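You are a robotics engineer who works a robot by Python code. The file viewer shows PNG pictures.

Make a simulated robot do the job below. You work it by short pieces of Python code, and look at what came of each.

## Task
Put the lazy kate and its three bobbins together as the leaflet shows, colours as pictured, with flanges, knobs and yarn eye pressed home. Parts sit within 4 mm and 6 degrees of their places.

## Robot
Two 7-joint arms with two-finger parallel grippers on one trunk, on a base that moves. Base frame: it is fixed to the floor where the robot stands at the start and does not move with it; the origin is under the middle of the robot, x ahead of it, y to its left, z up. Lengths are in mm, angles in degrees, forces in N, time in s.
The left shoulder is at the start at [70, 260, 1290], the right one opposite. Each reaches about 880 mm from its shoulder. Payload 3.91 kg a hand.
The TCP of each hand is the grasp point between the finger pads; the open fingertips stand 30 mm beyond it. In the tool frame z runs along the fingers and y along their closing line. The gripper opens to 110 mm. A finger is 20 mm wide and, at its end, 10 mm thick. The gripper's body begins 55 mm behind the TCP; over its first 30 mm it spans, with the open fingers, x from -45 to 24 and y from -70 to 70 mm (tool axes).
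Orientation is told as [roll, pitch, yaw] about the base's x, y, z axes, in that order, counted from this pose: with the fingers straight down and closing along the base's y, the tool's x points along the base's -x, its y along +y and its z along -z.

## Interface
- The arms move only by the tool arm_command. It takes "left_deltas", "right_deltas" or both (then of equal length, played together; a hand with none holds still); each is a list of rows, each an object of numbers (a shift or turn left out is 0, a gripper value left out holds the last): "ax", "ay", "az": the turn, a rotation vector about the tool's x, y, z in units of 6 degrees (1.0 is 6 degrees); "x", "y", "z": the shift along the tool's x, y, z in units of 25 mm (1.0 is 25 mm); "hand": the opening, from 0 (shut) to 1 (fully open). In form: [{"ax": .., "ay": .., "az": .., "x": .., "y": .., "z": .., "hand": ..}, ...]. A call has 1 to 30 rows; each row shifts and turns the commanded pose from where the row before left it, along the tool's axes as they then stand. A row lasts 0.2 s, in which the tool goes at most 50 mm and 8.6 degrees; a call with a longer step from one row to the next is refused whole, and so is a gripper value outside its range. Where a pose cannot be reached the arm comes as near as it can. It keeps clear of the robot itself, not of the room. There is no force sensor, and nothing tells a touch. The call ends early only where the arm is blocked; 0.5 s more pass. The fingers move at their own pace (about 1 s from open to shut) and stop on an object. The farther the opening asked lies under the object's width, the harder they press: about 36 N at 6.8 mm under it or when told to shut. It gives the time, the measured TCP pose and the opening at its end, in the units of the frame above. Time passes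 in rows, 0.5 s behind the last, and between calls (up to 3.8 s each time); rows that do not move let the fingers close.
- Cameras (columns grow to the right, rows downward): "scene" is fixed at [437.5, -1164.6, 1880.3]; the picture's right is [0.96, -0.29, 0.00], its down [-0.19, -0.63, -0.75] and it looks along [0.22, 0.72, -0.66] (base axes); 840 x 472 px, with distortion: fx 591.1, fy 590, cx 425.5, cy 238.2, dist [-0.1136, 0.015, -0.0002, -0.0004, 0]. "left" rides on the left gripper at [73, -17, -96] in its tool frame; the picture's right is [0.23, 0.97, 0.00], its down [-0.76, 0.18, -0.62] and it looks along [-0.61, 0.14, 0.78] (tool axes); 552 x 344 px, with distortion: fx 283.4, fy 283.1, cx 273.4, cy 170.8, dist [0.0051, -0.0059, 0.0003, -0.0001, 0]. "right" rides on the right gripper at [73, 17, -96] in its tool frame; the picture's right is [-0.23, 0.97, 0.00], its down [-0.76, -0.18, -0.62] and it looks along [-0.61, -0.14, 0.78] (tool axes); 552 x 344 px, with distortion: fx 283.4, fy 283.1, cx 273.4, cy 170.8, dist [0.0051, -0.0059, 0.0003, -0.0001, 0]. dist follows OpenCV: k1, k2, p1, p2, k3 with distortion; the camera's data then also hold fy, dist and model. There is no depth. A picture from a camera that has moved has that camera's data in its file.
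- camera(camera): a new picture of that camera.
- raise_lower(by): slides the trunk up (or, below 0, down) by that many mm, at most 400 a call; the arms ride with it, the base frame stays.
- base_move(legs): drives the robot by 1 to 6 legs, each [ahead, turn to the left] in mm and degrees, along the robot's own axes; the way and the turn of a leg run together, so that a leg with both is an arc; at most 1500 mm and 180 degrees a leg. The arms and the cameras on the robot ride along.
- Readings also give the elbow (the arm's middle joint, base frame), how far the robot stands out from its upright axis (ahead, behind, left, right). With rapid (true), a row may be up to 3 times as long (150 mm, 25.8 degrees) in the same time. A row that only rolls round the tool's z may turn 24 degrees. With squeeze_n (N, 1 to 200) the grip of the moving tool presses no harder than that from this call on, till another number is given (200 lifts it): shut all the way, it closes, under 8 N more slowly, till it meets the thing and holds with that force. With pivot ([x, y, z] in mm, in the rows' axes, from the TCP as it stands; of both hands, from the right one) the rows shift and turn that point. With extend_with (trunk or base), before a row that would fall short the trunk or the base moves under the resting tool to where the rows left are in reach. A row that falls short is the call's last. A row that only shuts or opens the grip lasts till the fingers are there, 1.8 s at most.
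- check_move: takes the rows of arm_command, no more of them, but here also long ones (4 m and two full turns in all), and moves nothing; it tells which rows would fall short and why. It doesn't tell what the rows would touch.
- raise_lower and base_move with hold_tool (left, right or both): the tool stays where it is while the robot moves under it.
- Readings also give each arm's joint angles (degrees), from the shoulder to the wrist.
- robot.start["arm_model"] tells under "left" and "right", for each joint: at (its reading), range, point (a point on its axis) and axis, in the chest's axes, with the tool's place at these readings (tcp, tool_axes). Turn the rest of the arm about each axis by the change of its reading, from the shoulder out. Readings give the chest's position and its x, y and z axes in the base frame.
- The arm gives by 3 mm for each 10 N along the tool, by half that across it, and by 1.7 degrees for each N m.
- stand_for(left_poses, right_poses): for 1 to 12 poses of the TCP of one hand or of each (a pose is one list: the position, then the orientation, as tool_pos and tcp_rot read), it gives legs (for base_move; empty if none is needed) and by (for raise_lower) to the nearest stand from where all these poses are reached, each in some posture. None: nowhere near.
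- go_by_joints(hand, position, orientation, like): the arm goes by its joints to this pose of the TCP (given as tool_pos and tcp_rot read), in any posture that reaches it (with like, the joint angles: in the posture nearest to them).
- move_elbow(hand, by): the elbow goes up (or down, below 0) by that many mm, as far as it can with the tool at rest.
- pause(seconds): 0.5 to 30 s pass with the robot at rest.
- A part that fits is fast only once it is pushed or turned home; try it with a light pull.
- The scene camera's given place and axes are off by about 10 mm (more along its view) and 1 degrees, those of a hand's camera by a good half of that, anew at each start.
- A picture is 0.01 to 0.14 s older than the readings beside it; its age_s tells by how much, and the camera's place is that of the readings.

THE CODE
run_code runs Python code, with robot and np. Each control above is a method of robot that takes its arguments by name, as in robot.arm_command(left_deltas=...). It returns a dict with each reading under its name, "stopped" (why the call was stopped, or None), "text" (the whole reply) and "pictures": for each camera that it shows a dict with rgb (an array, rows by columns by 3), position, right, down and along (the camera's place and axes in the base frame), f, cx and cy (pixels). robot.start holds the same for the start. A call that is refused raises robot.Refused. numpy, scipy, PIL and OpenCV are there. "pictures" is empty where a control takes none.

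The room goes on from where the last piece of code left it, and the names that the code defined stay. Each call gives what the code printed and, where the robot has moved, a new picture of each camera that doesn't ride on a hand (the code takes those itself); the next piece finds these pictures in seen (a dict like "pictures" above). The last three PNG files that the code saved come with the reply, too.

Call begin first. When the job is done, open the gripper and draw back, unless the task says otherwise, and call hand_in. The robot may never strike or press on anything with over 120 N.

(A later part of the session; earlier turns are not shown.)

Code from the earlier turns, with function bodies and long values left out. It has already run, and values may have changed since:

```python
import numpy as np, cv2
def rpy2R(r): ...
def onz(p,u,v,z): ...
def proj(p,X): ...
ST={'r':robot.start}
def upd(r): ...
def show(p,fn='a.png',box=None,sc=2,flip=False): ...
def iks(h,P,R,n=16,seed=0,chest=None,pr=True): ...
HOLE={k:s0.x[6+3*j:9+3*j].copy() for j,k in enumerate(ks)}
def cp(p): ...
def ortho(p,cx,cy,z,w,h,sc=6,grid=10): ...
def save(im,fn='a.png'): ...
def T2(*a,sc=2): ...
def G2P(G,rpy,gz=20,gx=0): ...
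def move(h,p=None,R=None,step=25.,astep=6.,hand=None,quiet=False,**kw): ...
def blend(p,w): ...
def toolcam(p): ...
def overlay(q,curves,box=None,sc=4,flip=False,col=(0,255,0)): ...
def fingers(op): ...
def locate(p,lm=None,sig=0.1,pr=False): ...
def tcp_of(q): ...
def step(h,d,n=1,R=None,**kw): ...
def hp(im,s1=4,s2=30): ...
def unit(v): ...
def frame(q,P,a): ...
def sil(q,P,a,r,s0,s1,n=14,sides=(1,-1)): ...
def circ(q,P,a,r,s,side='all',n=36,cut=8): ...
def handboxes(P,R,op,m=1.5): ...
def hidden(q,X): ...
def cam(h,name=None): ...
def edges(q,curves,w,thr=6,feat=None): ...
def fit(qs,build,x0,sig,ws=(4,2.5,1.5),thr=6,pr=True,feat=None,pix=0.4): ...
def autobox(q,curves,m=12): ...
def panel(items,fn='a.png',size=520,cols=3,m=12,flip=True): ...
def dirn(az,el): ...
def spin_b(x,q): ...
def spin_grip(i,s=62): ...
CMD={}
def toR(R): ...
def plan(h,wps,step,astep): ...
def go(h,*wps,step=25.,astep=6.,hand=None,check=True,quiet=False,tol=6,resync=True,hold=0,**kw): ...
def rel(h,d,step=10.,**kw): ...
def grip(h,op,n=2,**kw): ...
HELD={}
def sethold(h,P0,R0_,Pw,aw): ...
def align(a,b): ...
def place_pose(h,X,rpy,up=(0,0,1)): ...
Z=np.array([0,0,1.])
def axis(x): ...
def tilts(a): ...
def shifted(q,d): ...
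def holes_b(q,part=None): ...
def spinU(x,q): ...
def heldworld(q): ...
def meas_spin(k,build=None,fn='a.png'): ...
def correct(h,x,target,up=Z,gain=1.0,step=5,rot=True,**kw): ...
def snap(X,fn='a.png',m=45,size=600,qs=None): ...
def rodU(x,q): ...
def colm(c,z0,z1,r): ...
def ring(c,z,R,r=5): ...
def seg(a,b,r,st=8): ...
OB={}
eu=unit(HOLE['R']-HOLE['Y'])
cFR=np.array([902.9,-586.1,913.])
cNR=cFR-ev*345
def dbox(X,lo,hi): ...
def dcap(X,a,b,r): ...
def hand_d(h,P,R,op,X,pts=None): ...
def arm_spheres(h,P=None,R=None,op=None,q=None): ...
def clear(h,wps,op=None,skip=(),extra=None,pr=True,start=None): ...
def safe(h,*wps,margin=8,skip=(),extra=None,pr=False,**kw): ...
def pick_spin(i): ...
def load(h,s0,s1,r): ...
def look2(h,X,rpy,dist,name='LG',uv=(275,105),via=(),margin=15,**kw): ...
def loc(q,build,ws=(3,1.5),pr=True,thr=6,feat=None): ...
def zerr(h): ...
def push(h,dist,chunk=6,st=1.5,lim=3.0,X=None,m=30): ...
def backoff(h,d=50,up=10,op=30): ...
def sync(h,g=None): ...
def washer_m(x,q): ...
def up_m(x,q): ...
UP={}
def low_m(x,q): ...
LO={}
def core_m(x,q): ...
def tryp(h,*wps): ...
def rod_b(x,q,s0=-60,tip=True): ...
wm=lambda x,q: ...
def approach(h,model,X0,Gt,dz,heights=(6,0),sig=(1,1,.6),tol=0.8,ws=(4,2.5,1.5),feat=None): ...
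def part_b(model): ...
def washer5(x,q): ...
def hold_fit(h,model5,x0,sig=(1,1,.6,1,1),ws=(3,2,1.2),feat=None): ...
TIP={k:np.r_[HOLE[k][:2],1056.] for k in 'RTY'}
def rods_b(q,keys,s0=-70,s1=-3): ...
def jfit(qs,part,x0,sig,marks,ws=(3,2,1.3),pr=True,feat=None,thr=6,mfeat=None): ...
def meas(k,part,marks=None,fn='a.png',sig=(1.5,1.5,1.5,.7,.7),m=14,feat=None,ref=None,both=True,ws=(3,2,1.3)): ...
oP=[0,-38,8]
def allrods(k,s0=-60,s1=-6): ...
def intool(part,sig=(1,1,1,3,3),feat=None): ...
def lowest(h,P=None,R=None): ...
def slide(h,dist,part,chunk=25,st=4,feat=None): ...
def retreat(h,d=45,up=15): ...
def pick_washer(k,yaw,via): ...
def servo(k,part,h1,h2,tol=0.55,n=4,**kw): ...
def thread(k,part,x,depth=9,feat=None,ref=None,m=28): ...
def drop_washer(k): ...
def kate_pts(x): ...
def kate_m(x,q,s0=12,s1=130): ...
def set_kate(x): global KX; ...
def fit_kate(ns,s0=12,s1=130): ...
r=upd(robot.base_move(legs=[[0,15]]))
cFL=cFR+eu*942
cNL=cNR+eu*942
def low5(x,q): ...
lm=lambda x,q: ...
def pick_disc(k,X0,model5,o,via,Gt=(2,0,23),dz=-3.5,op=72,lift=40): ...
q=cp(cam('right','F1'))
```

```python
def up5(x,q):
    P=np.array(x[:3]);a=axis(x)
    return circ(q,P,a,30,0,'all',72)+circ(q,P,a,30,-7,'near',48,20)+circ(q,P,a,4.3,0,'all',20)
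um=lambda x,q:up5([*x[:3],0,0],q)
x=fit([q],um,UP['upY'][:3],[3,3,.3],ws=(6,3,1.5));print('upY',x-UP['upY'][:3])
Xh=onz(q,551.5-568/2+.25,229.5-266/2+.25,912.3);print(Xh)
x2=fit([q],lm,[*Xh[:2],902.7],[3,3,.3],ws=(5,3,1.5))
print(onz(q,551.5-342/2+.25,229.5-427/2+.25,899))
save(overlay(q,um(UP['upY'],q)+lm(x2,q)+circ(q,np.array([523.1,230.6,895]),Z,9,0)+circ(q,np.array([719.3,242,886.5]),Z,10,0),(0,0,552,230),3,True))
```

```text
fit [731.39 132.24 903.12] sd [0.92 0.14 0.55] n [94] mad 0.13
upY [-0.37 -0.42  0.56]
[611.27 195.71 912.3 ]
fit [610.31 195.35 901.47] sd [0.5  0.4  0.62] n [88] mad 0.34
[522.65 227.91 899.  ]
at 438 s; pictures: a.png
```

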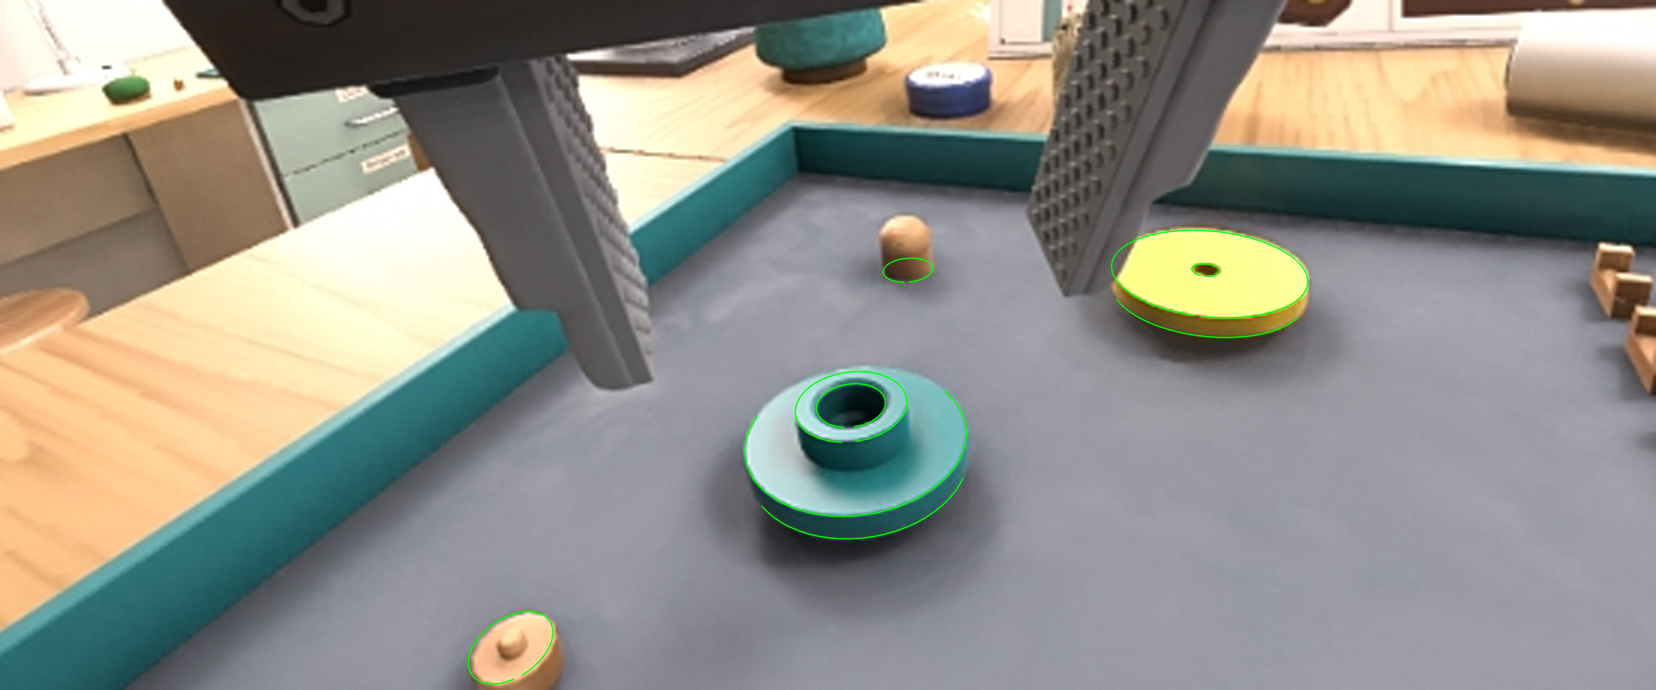

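```python
FITINFO={}
_fit=fit
def fit(qs,build,x0,sig,ws=(4,2.5,1.5),thr=6,pr=True,feat=None,pix=0.4):
    x=_fit(qs,build,x0,sig,ws,thr,pr,feat,pix);n=0;N_=0
    for q in qs:
        C=build(x,q);e,N,ok=edges(q,C,1.5,thr,feat);X=np.vstack(C);r=np.abs(((proj(q,X)-e)*N).sum(1));n+=(ok&(r<0.7)).sum();N_+=(~hidden(q,X)).sum()
    FITINFO['good']=n/max(N_,1);return x
def approach(h,model,X0,Gt,dz,heights=(6,0),sig=(1.5,1.5,.6),tol=0.8,ws=(4,2.5,1.5),feat=None,good=0.35):
    X=np.array(X0,float)
    for hh in list(heights)+[0,0,0]:
        q=cp(cam(h,'last'));X=fit([q],model,X0,sig,ws=ws,pr=False,feat=feat);P,R=tcp_of(q);e=X+[0,0,dz]-(P+R@np.array(Gt));print(' part-nominal',X-X0,'to go',e,'good %.2f'%FITINFO['good'])
        if FITINFO['good']<good: panel([(q,model(X,q))],size=900,m=40);raise RuntimeError('poor fit')
        if hh==0 and np.linalg.norm(e)<tol: break
        rel(h,e+[0,0,hh],step=5,hold=2,quiet=True)
    return X,q
def pick_disc(k,X0,model5,o,via,Gt=(2,0,23),dz=-3.5,op=74,lift=40,hov=70):
    Pg=G2P(np.array(X0)+[0,0,dz],o,Gt[2],Gt[0])
    safe('right',*via,(Pg+[0,0,hov],o),step=16,astep=5,hold=2,hand=op)
    c=clear('right',[(Pg,o)],skip=[k]);assert c>4
    go('right',(Pg+[0,0,28],o),step=7,hold=2)
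    m3=lambda x,q:model5([*x[:3],0,0],q)
    X,q0=approach('right',m3,X0,Gt,dz,heights=(12,0),tol=1.0)
    grip('right',0);assert ST['r']['right_opening']>5
    x,q=hold_fit('right',model5,[*X,0,0])
    rel('right',[0,0,10],step=2.5,quiet=True);rel('right',[0,0,lift-10],step=8,hold=1);OB.pop(k,None)
    q2=cp(cam('right'));e,x2=intool(model5);print('slip',e)
    panel([(q0,m3(X,q0)),(q2,model5(x2,q2))],size=700,m=20)
pick_disc('lowT',[610.6,195.5,902.4],low5,[0,-38,35],[])
```

```text
right t 440.1 [601.1 189.3 989. ] err [0.81 1.02 0.74] [ -0.3 -38.   35.3] op 73.8 q [ 25   0 -56  90   7 -73  31] elb [ 398 -165 1094]
  clr finger:57(upY) body:68(rim) cam:31(rim) wrist:82(rim) arm:96(rodR)
right t 441.9 [601.9 188.8 945.9] err [ 1.61  0.52 -0.36] [ -0.3 -38.   35.3] op 73.8 q [ 24   0 -57  83   8 -66  32] elb [ 392 -168 1091]
 part-nominal [-1.59 -1.01 -0.04] to go [ -2.71  -1.3  -27.63] good 0.68
 part-nominal [-2.29 -1.46  0.57] to go [  1.18  -0.08 -11.29] good 0.74
 part-nominal [-2.12 -0.66  0.3 ] to go [-0.36 -0.49  0.2 ] good 0.72
right opening 58.4 None
fit [608.22 194.19 902.82  -0.59  -0.33] sd [0.37 0.2  0.15 0.23 0.23] n [90] mad 0.29
held [ 0.51 -0.05 19.02] [-0.61  0.   -0.79]
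right t 447.8 [599.9 186.9 958.6] err [ 1.13 -0.01 -0.74] [  0.2 -38.2  35.1] op 58.4 q [ 24   1 -57  86   9 -67  31] elb [ 390 -169 1092]
slip [ 0.05  0.11  0.03 -0.01  0.22]
at 448 s; pictures: scene, a.png
```

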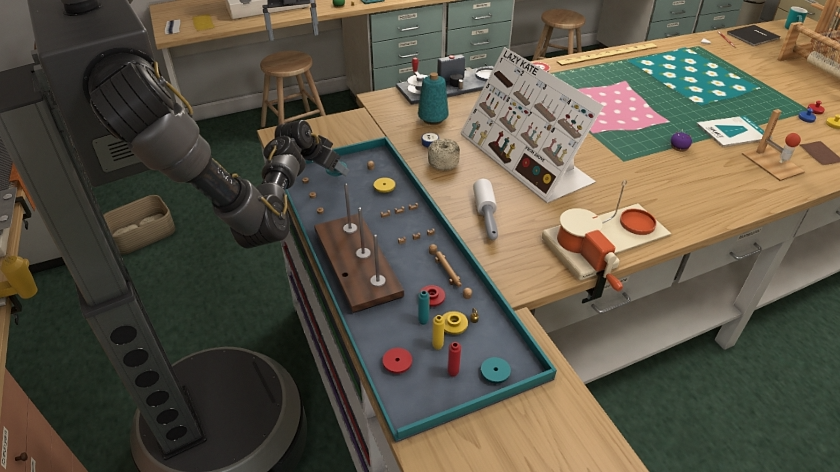

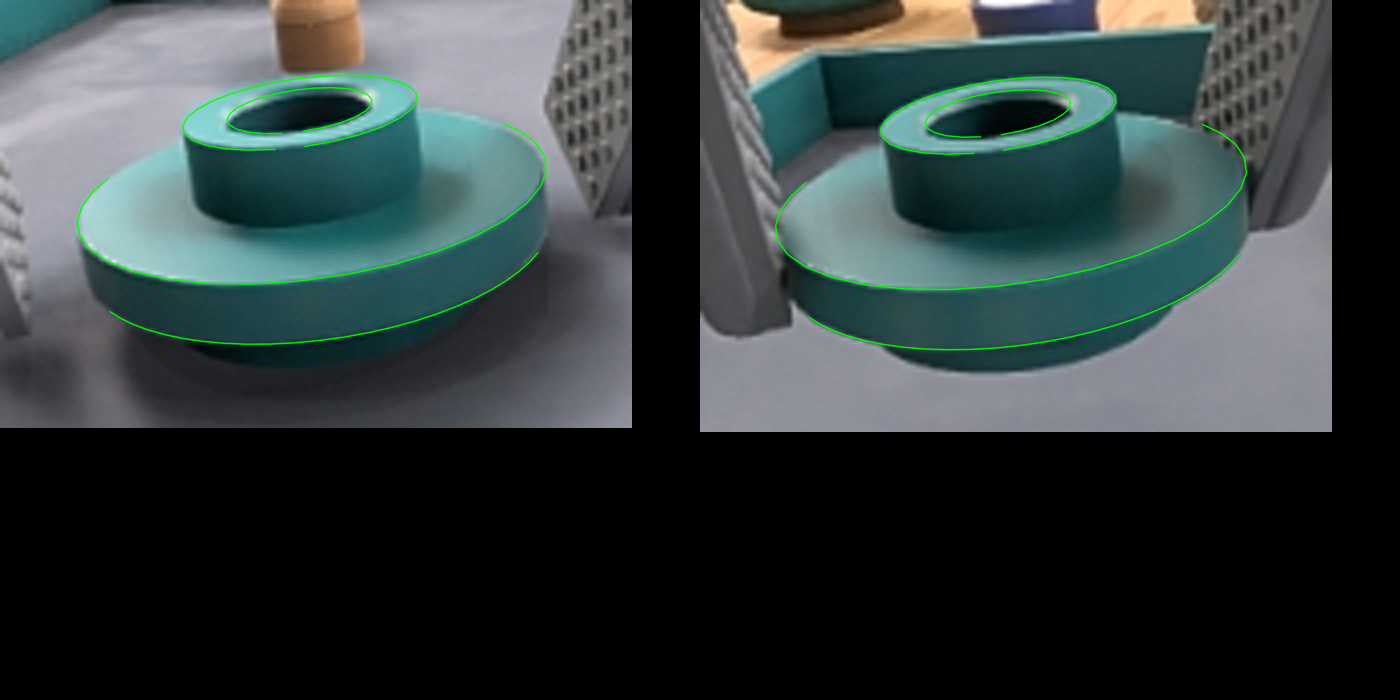

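```python
safe('right',([520,140,1060],[0,-38,25]),step=18,astep=5,hold=1)
r=upd(robot.base_move(legs=[[0,-15]]));print(r['robot x, y, heading'],r['right_tool_pos'],r['left_tool_pos'],r['stopped']);sync('right',1);sync('left',1)
def disc_load(h='right'):
    Pt,at=HELD[h];return [(Pt-at*2,Pt-at*3,31)]
Pp,Rp=place_pose('right',TIP['T']+[0,0,23],oP)
safe('right',([520,0,1130],oP),([530,-135,1140],oP),(Pp+[0,0,30],Rp),step=16,astep=5,pr=True,hold=1,extra=disc_load())
look2('left',TIP['T']+[0,0,-2],[0,-35,-125],275,pr=True,via=[([640,150,1230],[0,-28,-115])])
go('right',(Pp,Rp),step=6,hold=2)
def low5p(x,q):
    C=low5(x,q);P=np.array(x[:3]);a=axis(x)
    if q['h']=='left': C+=circ(q,P,a,30,0,'far',40,40)
    return C
x,Q=meas('T',low5p,allrods('T',-60,-8))
```

```text
right t 449.9 [ 521.5  139.7 1060.7] err [ 1.5 -0.3  0.7] [  0.1 -38.   25. ] op 58.4 q [ 41  10 -88 114  27 -99  53] elb [ 483 -199 1146]
[95.6, -0.8, -0.4] [543.2, 23.0, 1060.8] [653.5, 281.7, 1269.1] None
  clr finger:35(rodR) body:94(rodR) cam:181(rodR) wrist:140(rodR) arm:146(rodY) load:46(rodR)
  clr finger:71(rodR) body:156(rodR) cam:210(rodR) wrist:189(rodR) arm:151(rodY) load:53(rodR)
  clr finger:46(rodT) body:114(rodT) cam:153(rodT) wrist:147(rodT) arm:175(rodT) load:17(rodT)
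right t 456.0 [ 598.3 -145.1 1124.2] err [ 0.19  1.05 -0.2 ] [  0.2 -37.7   7.8] op 58.4 q [  37   26  -69  127   55 -103   11] elb [ 386 -404 1155]
  clr finger:207(other) body:235(other) cam:336(far) wrist:277(other) arm:313(other)
  clr finger:72(other) body:80(other) cam:189(other) wrist:127(other) arm:164(other)
left t 459.6 [ 669.5  -37.7 1154.4] err [ 0.47 -0.43 -0.96] [   0.   -34.9 -124.8] op 110.1 q [  92    0 -109   56  -57   44   32] elb [ 548  230 1436]
right t 461.9 [ 597.2 -144.3 1095.1] err [-0.91  1.85  0.7 ] [  0.2 -37.7   7.9] op 58.4 q [ 32  25 -68 124  58 -98   6] elb [ 367 -397 1138]
jfit sd [0.2  0.1  0.45 0.18 0.19] cams [ 0.69  0.1  -0.23 -0.8  -0.11  0.33] n [(89, 106), (90, 22)]
pred [-1.34  1.2  23.31 -0.14 -0.03] meas [ 0.32  1.13 22.66 -0.16  0.14]
   in tool [-0.1  -0.06 19.9 ] held [ 0.51 -0.05 19.02]
at 462 s; pictures: scene, a.png
```

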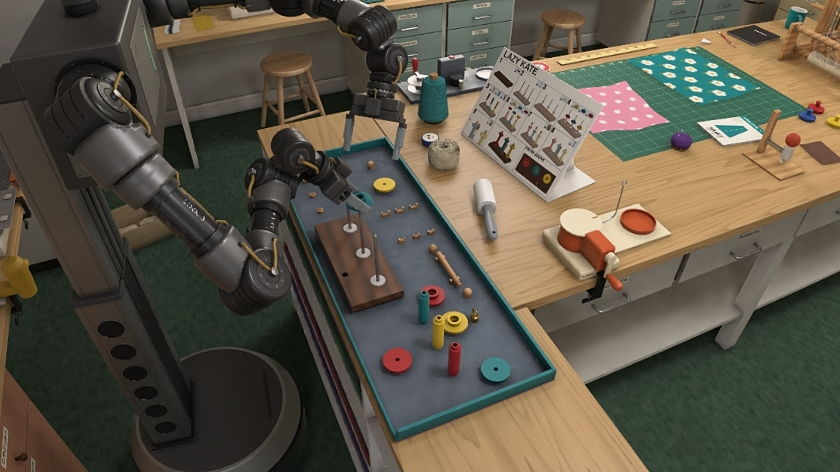

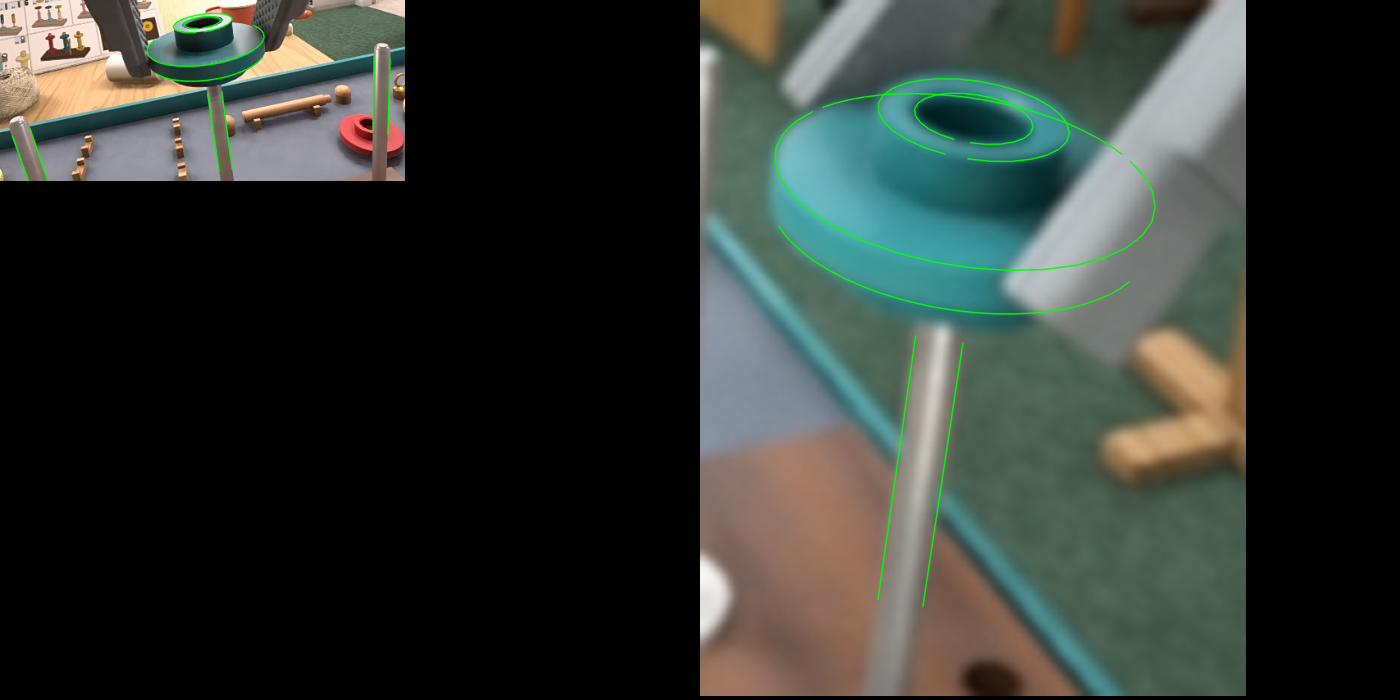

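```python
def upd_held(x,q):
    P,R=tcp_of(q);HELD['right']=[R.T@(x[:3]-P),R.T@axis(x)]
upd_held(x,Q[0])
x=servo('T',low5p,19.5,18.3,marks=allrods('T',-60,-10))
print(tryp('right',(CMD['right'][0]-[0,0,142],None)))
thread('T',low5,x,depth=12,m=40)
```

```text
jfit sd [0.2  0.1  0.45 0.18 0.19] cams [ 0.7   0.11 -0.26 -0.78 -0.07  0.32] n [(89, 108), (90, 21)]
pred [-0.33  1.33 22.99 -0.2   0.11] meas [ 0.34  1.11 22.62 -0.12  0.16]
   in tool [-0.09 -0.07 19.91] held [-0.1  -0.06 19.9 ]
jfit sd [0.2  0.11 0.45 0.19 0.2 ] cams [ 0.21  0.19 -0.56 -0.76 -0.17  0.67] n [(85, 109), (90, 21)]
pred [-0.03  0.14 20.92 -0.17  0.19] meas [ 0.19 -0.02 20.19 -0.02  0.1 ]
   in tool [-0.09 -0.01 19.99] held [-0.1  -0.06 19.9 ]
every row is in reach
slip [-0.13 -0.16  0.01  0.2   0.37] at [ 0.7   0.65 18.31] lag 1.5
slip [-0.2  -0.01  0.12 -0.01  0.01] at [-0.1  -0.77 13.98] lag 0.2
slip [-0.28 -0.04  0.13  0.02  0.07] at [ 0.23 -0.58 11.45] lag 1.1
slip [-0.28 -0.26  0.14  0.03  0.56] at [ 0.38 -0.09  8.5 ] lag 0.9
at 466 s; pictures: scene, a.png, b.png
```

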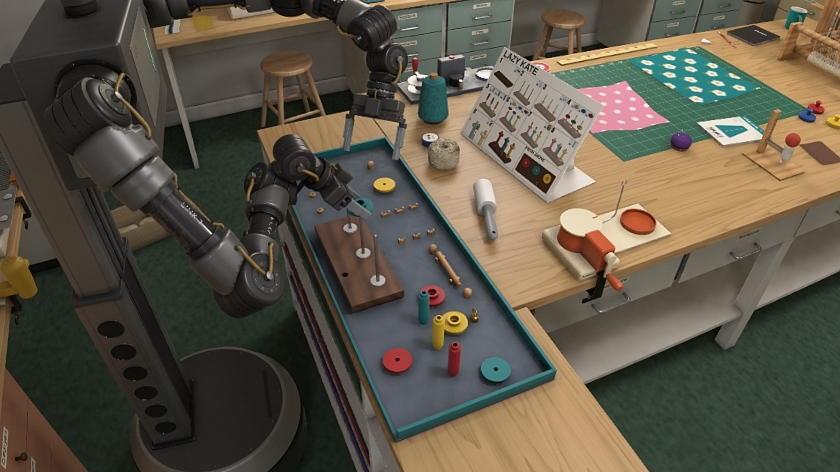

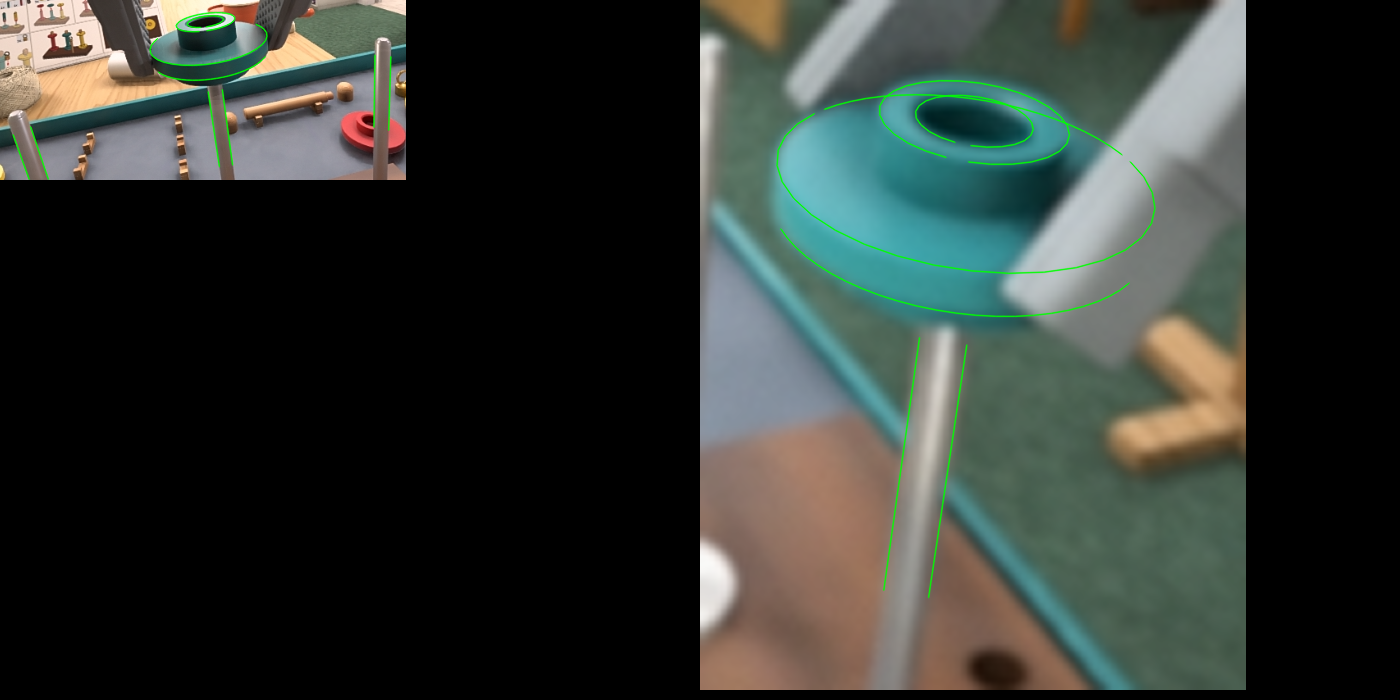

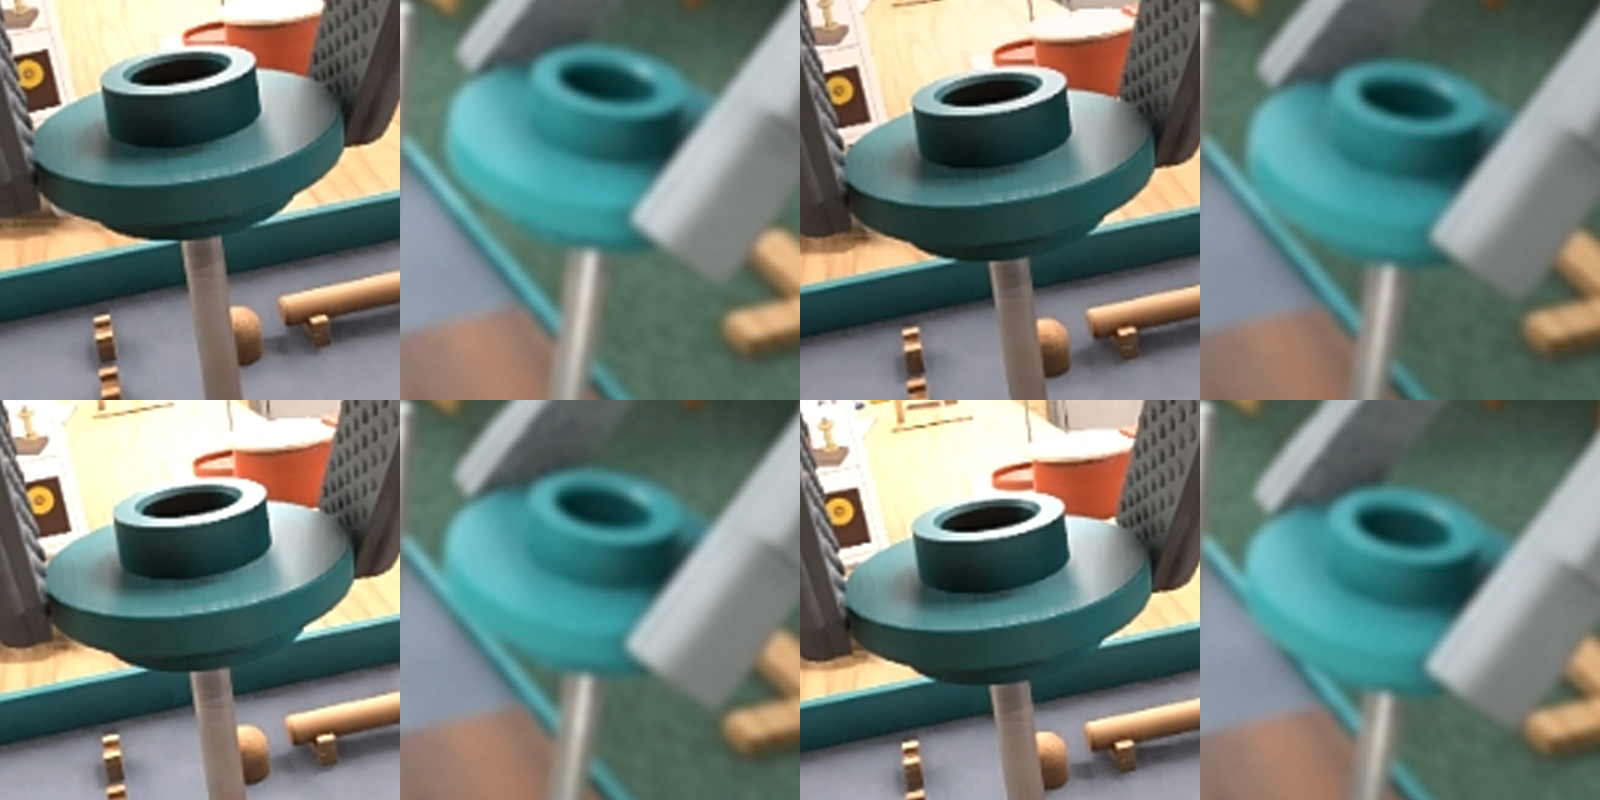

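```python
def cur_z():
    Pt,at=HELD['right'];return (CMD['right'][0]+CMD['right'][1]@Pt)[2]
def seat_low(k,zt=935.8):
    d=cur_z()-zt-4;clear('right',[(CMD['right'][0]-[0,0,d+4],None)])
    slide('right',d,low5,st=3.5)
    for i in range(3):
        rel('right',[0,0,-2.2],step=1.2,hold=1,quiet=True);e,y=intool(low5);print('slip',e,'z',y[2],'lag %.1f'%zerr('right'))
    q1=cp(cam('right'));rel('right',[0,0,1.5],quiet=True);grip('right',74);q2=cp(cam('right'));snap(HOLE[k]+[0,0,18],'a.png',45,600,qs=[q1,q2])
    x=fit([q2],low5,[*HOLE[k][:2],zt,0,0],[1,1,2,2,2]);print('seat',x[:3]-HOLE[k])
    OB['low'+k+'on']=ring(HOLE[k],932,30)+ring(HOLE[k],941,15)
seat_low('T')
```

```text
clr finger:6(kate) body:6(rodT) cam:71(rim) wrist:39(rodT) arm:73(rodT)
 slip [-1.07 -0.54  0.44  0.21  0.51] at [ 608.23 -145.88 1040.42    0.1     0.7 ] lag 2.1
 slip [-0.15 -0.01  0.06  0.02  0.04] at [ 609.04 -144.15 1014.44   -0.28    0.24] lag 0.7
 slip [-0.09  0.05  0.02  0.08 -0.07] at [ 609.5  -145.12  988.43   -0.12    0.12] lag 0.2
 slip [-0.62 -0.02  0.23  0.2  -0.03] at [ 609.63 -144.43  963.89    0.02    0.12] lag 0.9
 slip [-0.65  0.07  0.39 -0.27 -0.32] at [ 608.66 -144.8   939.99   -0.43   -0.19] lag -0.0
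slip [-0.7   0.06  0.37 -0.17 -0.31] z 938.5723918884017 lag 0.6
slip [-0.68  0.12  0.36 -0.18 -0.39] z 937.2904368412765 lag 1.3
slip [-0.51  0.07  0.27 -0.15 -0.26] z 936.3429653567013 lag 3.4
right opening 74.5 None
fit [ 609.46 -144.74  936.63   -0.51   -0.09] sd [0.33 0.1  0.14 0.22 0.24] n [95] mad 0.28
seat [ 0.29 -0.14 20.87]
at 479 s; pictures: scene, a.png
```

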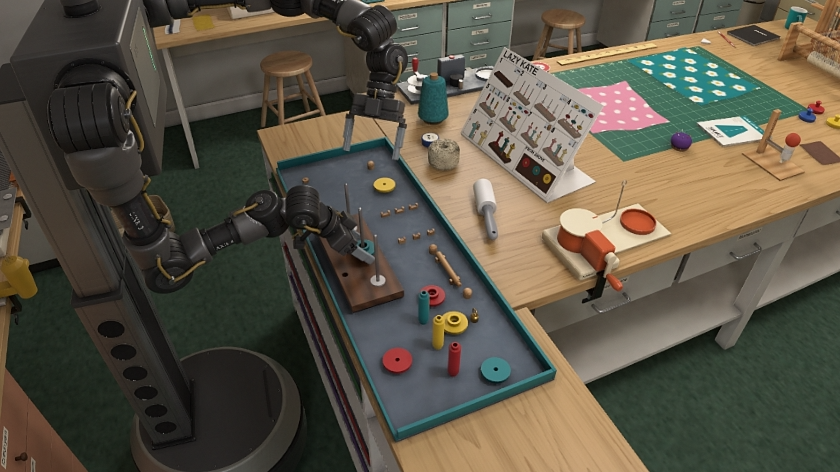

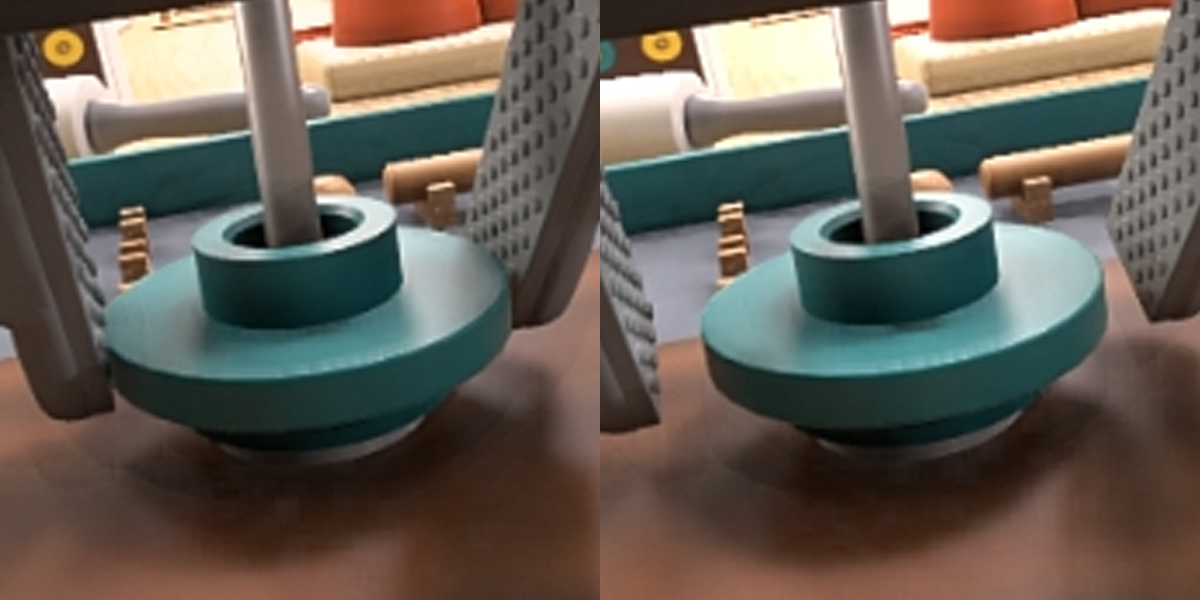

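```python
def retreat(h,d=50,up=15):
    sync(h);P,R=CMD[h];b=-R[:,2].copy();b[2]=0;b=unit(b)
    return go(h,(P+b*4+[0,0,4],None),(P+b*d+[0,0,up],None),step=7)
retreat('right',60)
safe('left',([600,250,1290],[0,-25,-100]),step=30)
safe('right',([510,-150,1050],[0,-42,8]),([540,-170,1200],[0,-55,8]),step=14,astep=4,pr=True)
o=iks('right',[620,-400,1230],[0,0,120],n=8)
```

```text
right t 481.5 [ 539.1 -154.4  964.9] err [ 0.67  1.29 -0.72] [  0.3 -37.3   7.6] op 74.5 q [ -9  -3 -22 117  36 -68 -28] elb [ 135 -225 1054]
left t 484.1 [ 601.8  251.9 1289.9] err [ 1.8  1.9 -0.1] [ -0.2 -25.2 -99.9] op 110.1 q [ 110   48 -101  105  -70   31   54] elb [ 432  522 1524]
  clr finger:33(kate) body:71(rodT) cam:128(rim) wrist:107(rodT) arm:143(rodT)
  clr finger:71(rodT) body:125(rodT) cam:200(rim) wrist:163(rodT) arm:207(rodT)
Traceback (most recent call last):
  File "code87", line 7, in <module>
    safe('right',([510,-150,1050],[0,-42,8]),([540,-170,1200],[0,-55,8]),step=14,astep=4,pr=True)
    ~~~~^^^^^^^^^^^^^^^^^^^^^^^^^^^^^^^^^^^^^^^^^^^^^^^^^^^^^^^^^^^^^^^^^^^^^^^^^^^^^^^^^^^^^^^^^
  File "code43", line 67, in safe
    return go(h,*wps,**kw)
  File "code33", line 20, in go
    if 'every row' not in t: raise RuntimeError(t)
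                             ^^^^^^^^^^^^^^^^^^^^^
RuntimeError: right hand would fall short: row 8, 9 (row 8: joint 4 at its end (1 is at the shoulder); short by 23.0 mm and 2.0 degrees; the last pose is in reach with the trunk moved by -300.0 mm; with extend_with the robot looks for a place from which the rows are in reach)
at 484 s; pictures: scene
```

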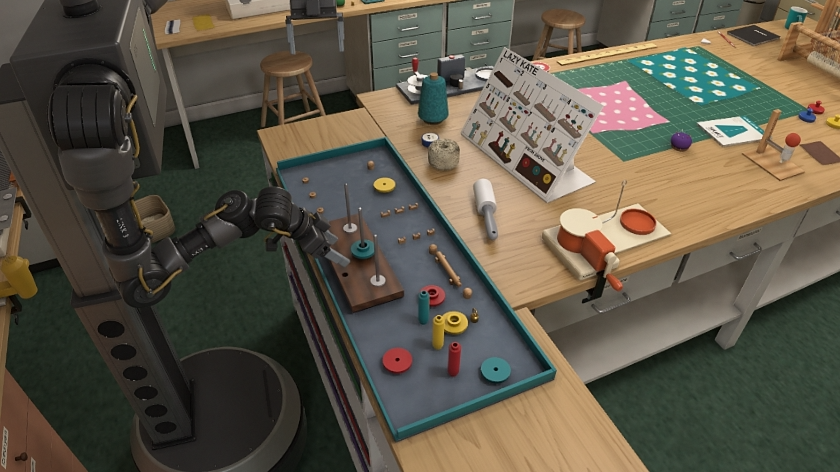

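```python
safe('right',([505,-160,975],[0,-38,15]),step=7,astep=3)
for i in range(3):
    r=upd(robot.move_elbow(hand='right',by=80));print(r['right_joint angles'],r['right_elbow'],r['right_tool_pos'],r['stopped'])
```

```text
right t 485.5 [ 505.6 -160.6  976. ] err [ 0.6 -0.6  1. ] [ -0.2 -37.9  15.1] op 74.5 q [-16  -4 -14 124  11 -70 -18] elb [  91 -229 1060]
[18.5, 39.2, -70.7, 123.2, 11.3, -71.6, 51.2] [277.1, -477.4, 1139.0] [506.2, -161.9, 975.1] None
[47.6, 41.0, -105.5, 123.5, 5.2, -72.4, 84.1] [390.1, -485.1, 1221.5] [507.9, -160.0, 975.6] None
[71.2, 29.8, -134.7, 123.5, -1.8, -72.5, 117.5] [481.4, -429.6, 1299.3] [507.9, -159.8, 975.5] None
at 490 s; pictures: scene
```

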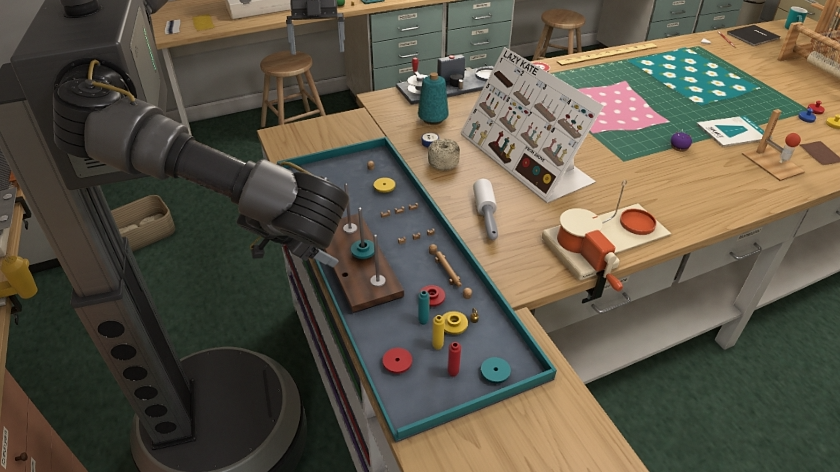

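```python
safe('right',([510,-300,1010],[0,-25,45]),([560,-390,1100],[0,-5,70]),([620,-400,1190],[0,0,90]),step=16,astep=5,pr=True,hand=44)
r=upd(robot.raise_lower(by=-135));print(r['chest position'],r['right_tool_pos'],r['left_tool_pos']);sync('right',1);sync('left',1)
oV=[0,0,150]
Pg=G2P([752.2,-396.8,908.2],oV,26)
safe('right',([700,-400,1080],[0,0,120]),(Pg+[0,0,90],oV),step=16,astep=5,pr=True,hold=2)
clear('right',[(Pg,oV)],skip=['lowY'])
q=cp(cam('right'));x=fit([q],lm,LO['lowY'][:3],[1.5,1.5,.5]);print(FITINFO);save(overlay(q,lm(x,q),(0,0,552,230),2,True))
```

```text
clr finger:35(kate) body:76(rodY) cam:149(rim) wrist:128(rodY) arm:162(rodY)
  clr finger:81(kate) body:101(rodY) cam:191(rim) wrist:142(rodY) arm:178(rodY)
  clr finger:123(coreT) body:159(rodY) cam:267(coreY) wrist:199(rodY) arm:236(rodY)
right t 496.1 [ 619.5 -401.7 1189.7] err [-0.5 -1.7 -0.3] [-0.3  0.  90.2] op 44.3 q [ 113   48 -125   99  -71   12   49] elb [ 426 -524 1522]
[99.4, 0.5, 1297.4] [619.1, -401.6, 1056.8] [600.5, 253.0, 1155.7]
  clr finger:54(coreT) body:124(rodY) cam:178(coreR) wrist:156(rodY) arm:188(rodY)
  clr finger:27(coreY) body:94(coreY) cam:160(coreY) wrist:135(coreY) arm:178(coreY)
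right t 501.4 [ 753.  -396.3 1023.4] err [ 0.8  0.5 -0.8] [  0.3  -0.2 150.2] op 44.3 q [ 102   26 -132   54  -66   30  -30] elb [ 515 -408 1347]
  clr finger:15(coreY) body:4(coreY) cam:97(coreY) wrist:54(coreY) arm:93(coreY)
fit [ 752.45 -396.35  902.84] sd [0.11 0.11 0.5 ] n [99] mad 0.17
{'good': np.float64(0.9)}
at 501 s; pictures: scene, a.png
```

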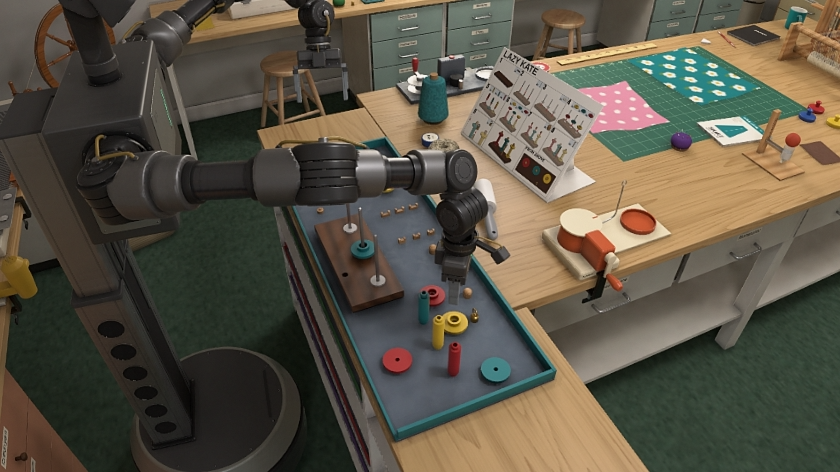

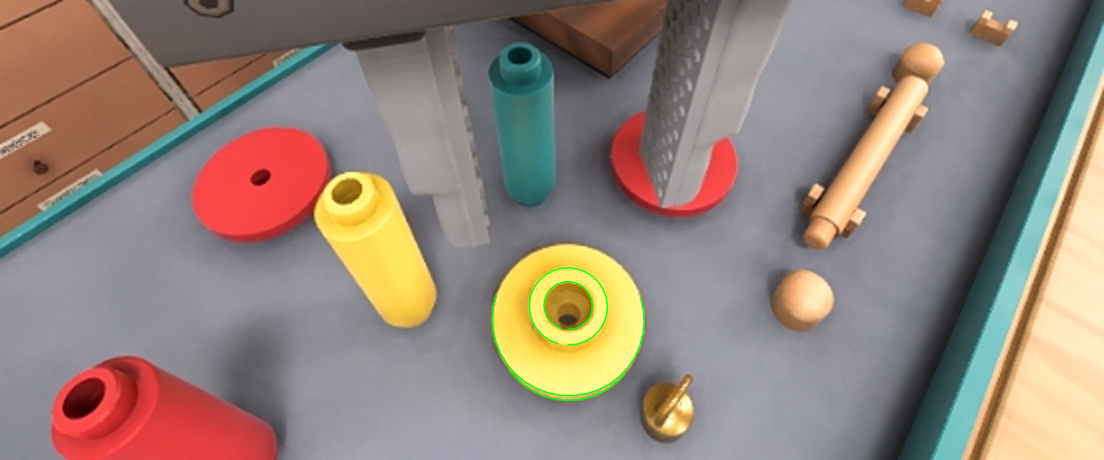

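```python
for nm,c in (('lowY',[752.3,-396.6]),('lowR',[730.3,-306.7])):
    for yw in (-10,0,10,20,60,100,180,200,240):
        o=[0,0,yw];Pg=G2P([*c,908.2],o,26);print(nm,yw,end='');clear('right',[(Pg,o)],42,skip=[nm],start=(Pg+[0,0,80],rpy2R(o)))
```

```text
lowY -10  clr finger:24(coreY) body:13(coreY) cam:37(coreT) wrist:54(coreY) arm:93(coreY)
lowY 0  clr finger:29(lowR) body:19(coreY) cam:39(coreT) wrist:54(coreY) arm:93(coreY)
lowY 10  clr finger:30(lowR) body:22(coreT) cam:43(coreT) wrist:54(coreY) arm:93(coreY)
lowY 20  clr finger:26(coreT) body:15(coreT) cam:49(coreT) wrist:54(coreY) arm:93(coreY)
lowY 60  clr finger:11(eye) body:4(coreT) cam:37(coreY) wrist:54(coreY) arm:93(coreY)
lowY 100  clr finger:7(eye) body:4(coreT) cam:53(coreR) wrist:54(coreY) arm:93(coreY)
lowY 180  clr finger:29(lowR) body:5(coreY) cam:99(eye) wrist:54(coreY) arm:93(coreY)
lowY 200  clr finger:26(coreT) body:4(coreT) cam:98(eye) wrist:54(coreY) arm:93(coreY)
lowY 240  clr finger:11(eye) body:4(coreT) cam:105(coreT) wrist:54(coreY) arm:93(coreY)
lowR -10  clr finger:20(coreT) body:4(coreT) cam:14(rodY) wrist:56(coreT) arm:80(rodY)
lowR 0  clr finger:23(coreT) body:9(coreT) cam:22(rodY) wrist:56(coreT) arm:80(rodY)
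lowR 10  clr finger:28(coreT) body:16(coreT) cam:35(rodY) wrist:56(coreT) arm:80(rodY)
lowR 20  clr finger:30(lowY) body:23(coreT) cam:50(rodY) wrist:56(coreT) arm:80(rodY)
lowR 60  clr finger:35(post) body:36(coreT) cam:38(coreT) wrist:56(coreT) arm:80(rodY)
lowR 100  clr finger:30(coreT) body:19(coreT) cam:46(coreT) wrist:56(coreT) arm:80(rodY)
lowR 180  clr finger:23(coreT) body:4(coreT) cam:106(knobA) wrist:56(coreT) arm:80(rodY)
lowR 200  clr finger:30(lowY) body:7(coreT) cam:108(knobA) wrist:56(coreT) arm:80(rodY)
lowR 240  clr finger:35(post) body:17(coreT) cam:111(post) wrist:56(coreT) arm:80(rodY)
at 501 s; pictures: none, as the robot has not moved
```

```python
def hub_pick(k,c,yaw):
    o=[0,0,yaw];Pg=G2P([*c[:2],908.2],o,26)
    safe('right',(Pg+[0,0,110],o),step=14,astep=6,hold=2,hand=43)
    go('right',(Pg+[0,0,30],o),step=8,hold=2)
    X,q=approach('right',lm,[*c[:2],902.8],[0,0,26],5.4,heights=(12,0),sig=(1.5,1.5,.4),tol=1.0)
    grip('right',0);assert ST['r']['right_opening']>25
    x,q=hold_fit('right',low5,[*X,0,0],sig=(1,1,.3,.5,.5))
    rel('right',[0,0,10],step=3,quiet=True);rel('right',[0,0,125],step=10,hold=1);OB.pop(k)
    panel([(q,low5(x,q))],size=600,m=30)
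def stage(k,spot,yaw,z=902.8):
    Pp,Rp=place_pose('right',[*spot,z],[0,0,yaw])
    safe('right',(Pp+[0,0,135],Rp),step=14,astep=6,hold=2,extra=disc_load())
    assert clear('right',[(Pp,Rp)],44,extra=None)>6
    go('right',(Pp+[0,0,8],Rp),step=10,hold=2);go('right',(Pp+[0,0,-0.7],Rp),step=2,hold=2)
    grip('right',44);rel('right',[0,0,20],step=5,quiet=True);rel('right',[0,0,60],step=10,hold=2)
    q=cp(cam('right'));x=fit([q],lm,[*spot,z],[2,2,.4]);print(FITINFO);panel([(q,lm(x,q))],'b.png',size=600,m=60)
    OB[k]=ring(x,897,30)+ring(x,906,14);return x
safe('right',([752,-397,1050],[0,0,90]),step=14,astep=6)
hub_pick('lowY',[752.3,-396.6],8)
XA=stage('lowY',[596,-363],25)
```

```text
right t 504.4 [ 752.8 -396.8 1049.3] err [ 0.8  0.2 -0.7] [ 0.3 -0.2 89.9] op 44.3 q [ 100   27 -119   49  -77   23   22] elb [ 514 -413 1345]
right t 507.7 [ 754.4 -397.7 1043.8] err [ 2.1 -1.1 -0.4] [0.1 0.2 7.9] op 43.4 q [ 100   27 -119   49  -77   22  104] elb [ 515 -410 1345]
right t 510.2 [ 752.  -398.2  965.4] err [-0.3 -1.6  1.2] [0.1 0.2 8. ] op 43.4 q [  92   26 -120   47  -69   21  106] elb [ 522 -403 1295]
 part-nominal [ 0.37 -0.77  0.82] to go [  0.88   0.41 -30.18] good 0.90
 part-nominal [-0.24 -0.48 -0.14] to go [ -0.16  -0.84 -12.01] good 0.79
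 part-nominal [-0.25 -0.03 -0.42] to go [-0.38 -0.74 -0.39] good 0.80
right opening 27.8 None
fit [ 752.15 -395.87  902.06    1.37   -0.12] sd [0.11 0.06 0.29 0.48 0.39] n [79] mad 0.15
held [ 0.67 -0.04 32.  ] [-0.02 -0.   -1.  ]
right t 518.5 [ 753.3 -397.  1067.7] err [ 0.28  0.04 -1.31] [0.1 0.1 8. ] op 27.8 q [ 104   26 -124   51  -76   28  106] elb [ 512 -404 1365]
right t 521.6 [ 597.2 -362.9 1069.1] err [ 1.28 -0.04 -0.71] [-0.4 -1.4 25.3] op 27.8 q [ 113   48 -118  109  -74   10  123] elb [ 421 -525 1388]
  clr finger:32(upR) body:34(coreT) cam:117(rim) wrist:66(rodY) arm:78(rodY)
right t 524.8 [ 595.  -361.3  943.3] err [-0.92  1.56  0.49] [-0.5 -1.5 25.3] op 27.8 q [  97   46 -122  103  -62   -2  120] elb [ 450 -518 1314]
right t 526.3 [ 597.6 -362.1  933.5] err [ 1.68  0.76 -0.61] [-0.5 -1.4 25.3] op 27.8 q [  96   46 -122  102  -61   -2  119] elb [ 448 -516 1312]
right opening 43.8 None
right t 530.2 [ 595.9 -361.7 1015.4] err [-0.02  1.16  1.29] [-0.2 -0.9 25.2] op 43.8 q [ 106   48 -120  107  -70    5  122] elb [ 437 -522 1356]
fit [ 595.61 -363.34  902.73] sd [0.1  0.06 0.32] n [91] mad 0.16
{'good': np.float64(0.86)}
at 530 s; pictures: scene, a.png, b.png
```

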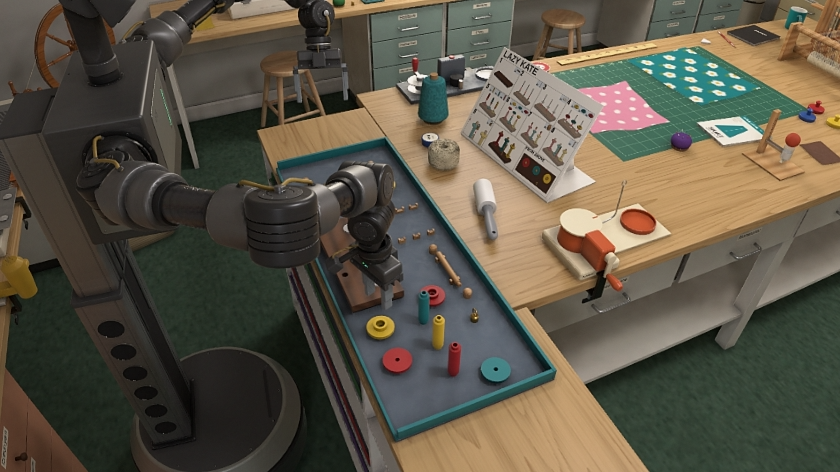

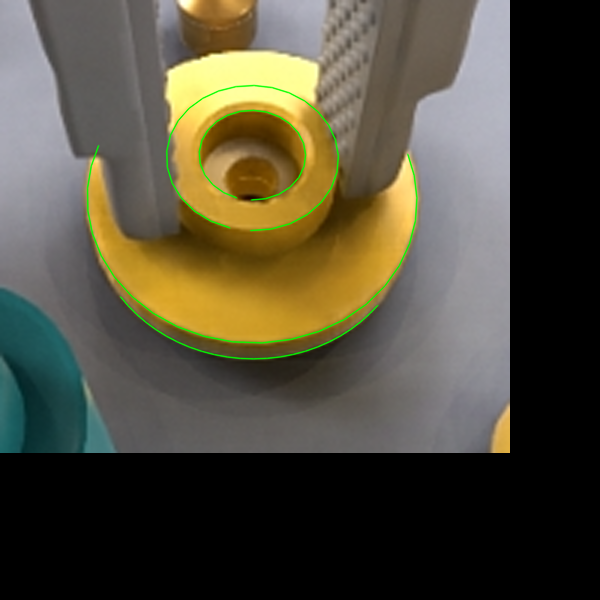

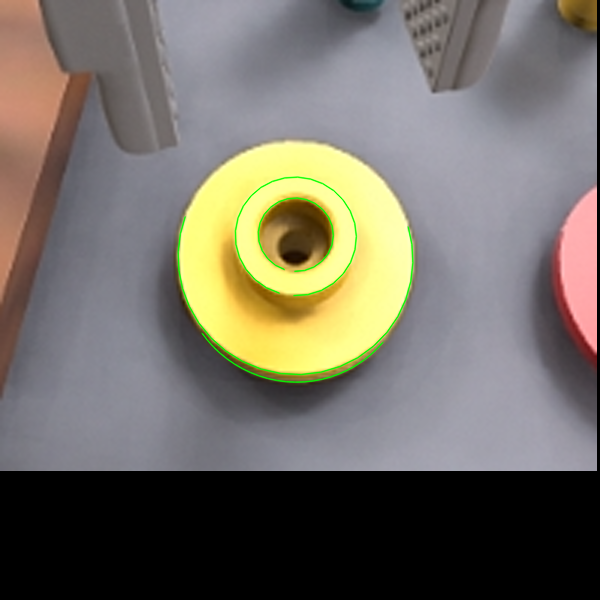

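```python
o=[0,-38,40]
pick_disc('lowY',XA,low5,o,[([575,-385,1020],[0,-20,35])])
oY=[0,-38,50]
Pp,Rp=place_pose('right',TIP['Y']+[0,0,23],oY)
print(tryp('right',([565,-350,1130],oY),(Pp+[0,0,25],Rp),(Pp-[0,0,145],Rp)))
clear('right',[([565,-350,1130],oY),(Pp+[0,0,25],Rp),(Pp-[0,0,143],Rp)],74)
```

```text
right t 532.5 [ 586.7 -370.5  987.6] err [ 0.73  0.93 -0.99] [  0.2 -37.9  39.7] op 73.8 q [  92   74 -117  118  -29   -9   84] elb [ 301 -618 1293]
  clr finger:16(upR) body:43(rim) cam:59(rim) wrist:71(rim) arm:110(rim)
right t 534.2 [ 585.4 -372.   946.9] err [-0.57 -0.57  0.31] [ -0.1 -38.1  40. ] op 73.8 q [  86   72 -118  114  -21  -10   80] elb [ 308 -613 1276]
 part-nominal [-0.23  0.16  0.26] to go [  0.78   0.5  -27.91] good 0.64
 part-nominal [-0.09 -0.22  0.78] to go [ -1.13  -1.33 -11.8 ] good 0.74
 part-nominal [-1.54 -0.52  0.26] to go [-0.25 -0.51  0.82] good 0.82
right opening 58.6 None
fit [ 594.38 -363.67  903.56   -0.56   -0.45] sd [0.35 0.23 0.14 0.22 0.27] n [87] mad 0.23
held [-0.64  0.02 19.43] [-0.61 -0.   -0.79]
right t 540.3 [ 584.7 -373.3  959. ] err [-0.92 -1.05  0.13] [ -0.1 -38.1  40. ] op 58.6 q [  85   73 -116  115  -23  -10   80] elb [ 306 -615 1281]
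slip [-0.2  -0.06  0.06  0.15  0.1 ]
every row is in reach
  clr finger:42(kate) body:88(coreY) cam:101(rim) wrist:123(rim) arm:161(rim)
  clr finger:47(rodY) body:111(rodY) cam:151(rodY) wrist:143(rodY) arm:187(rodY)
  clr finger:5(kate) body:7(rodY) cam:65(rim) wrist:40(rodY) arm:73(rodY)
at 540 s; pictures: scene, a.png
```

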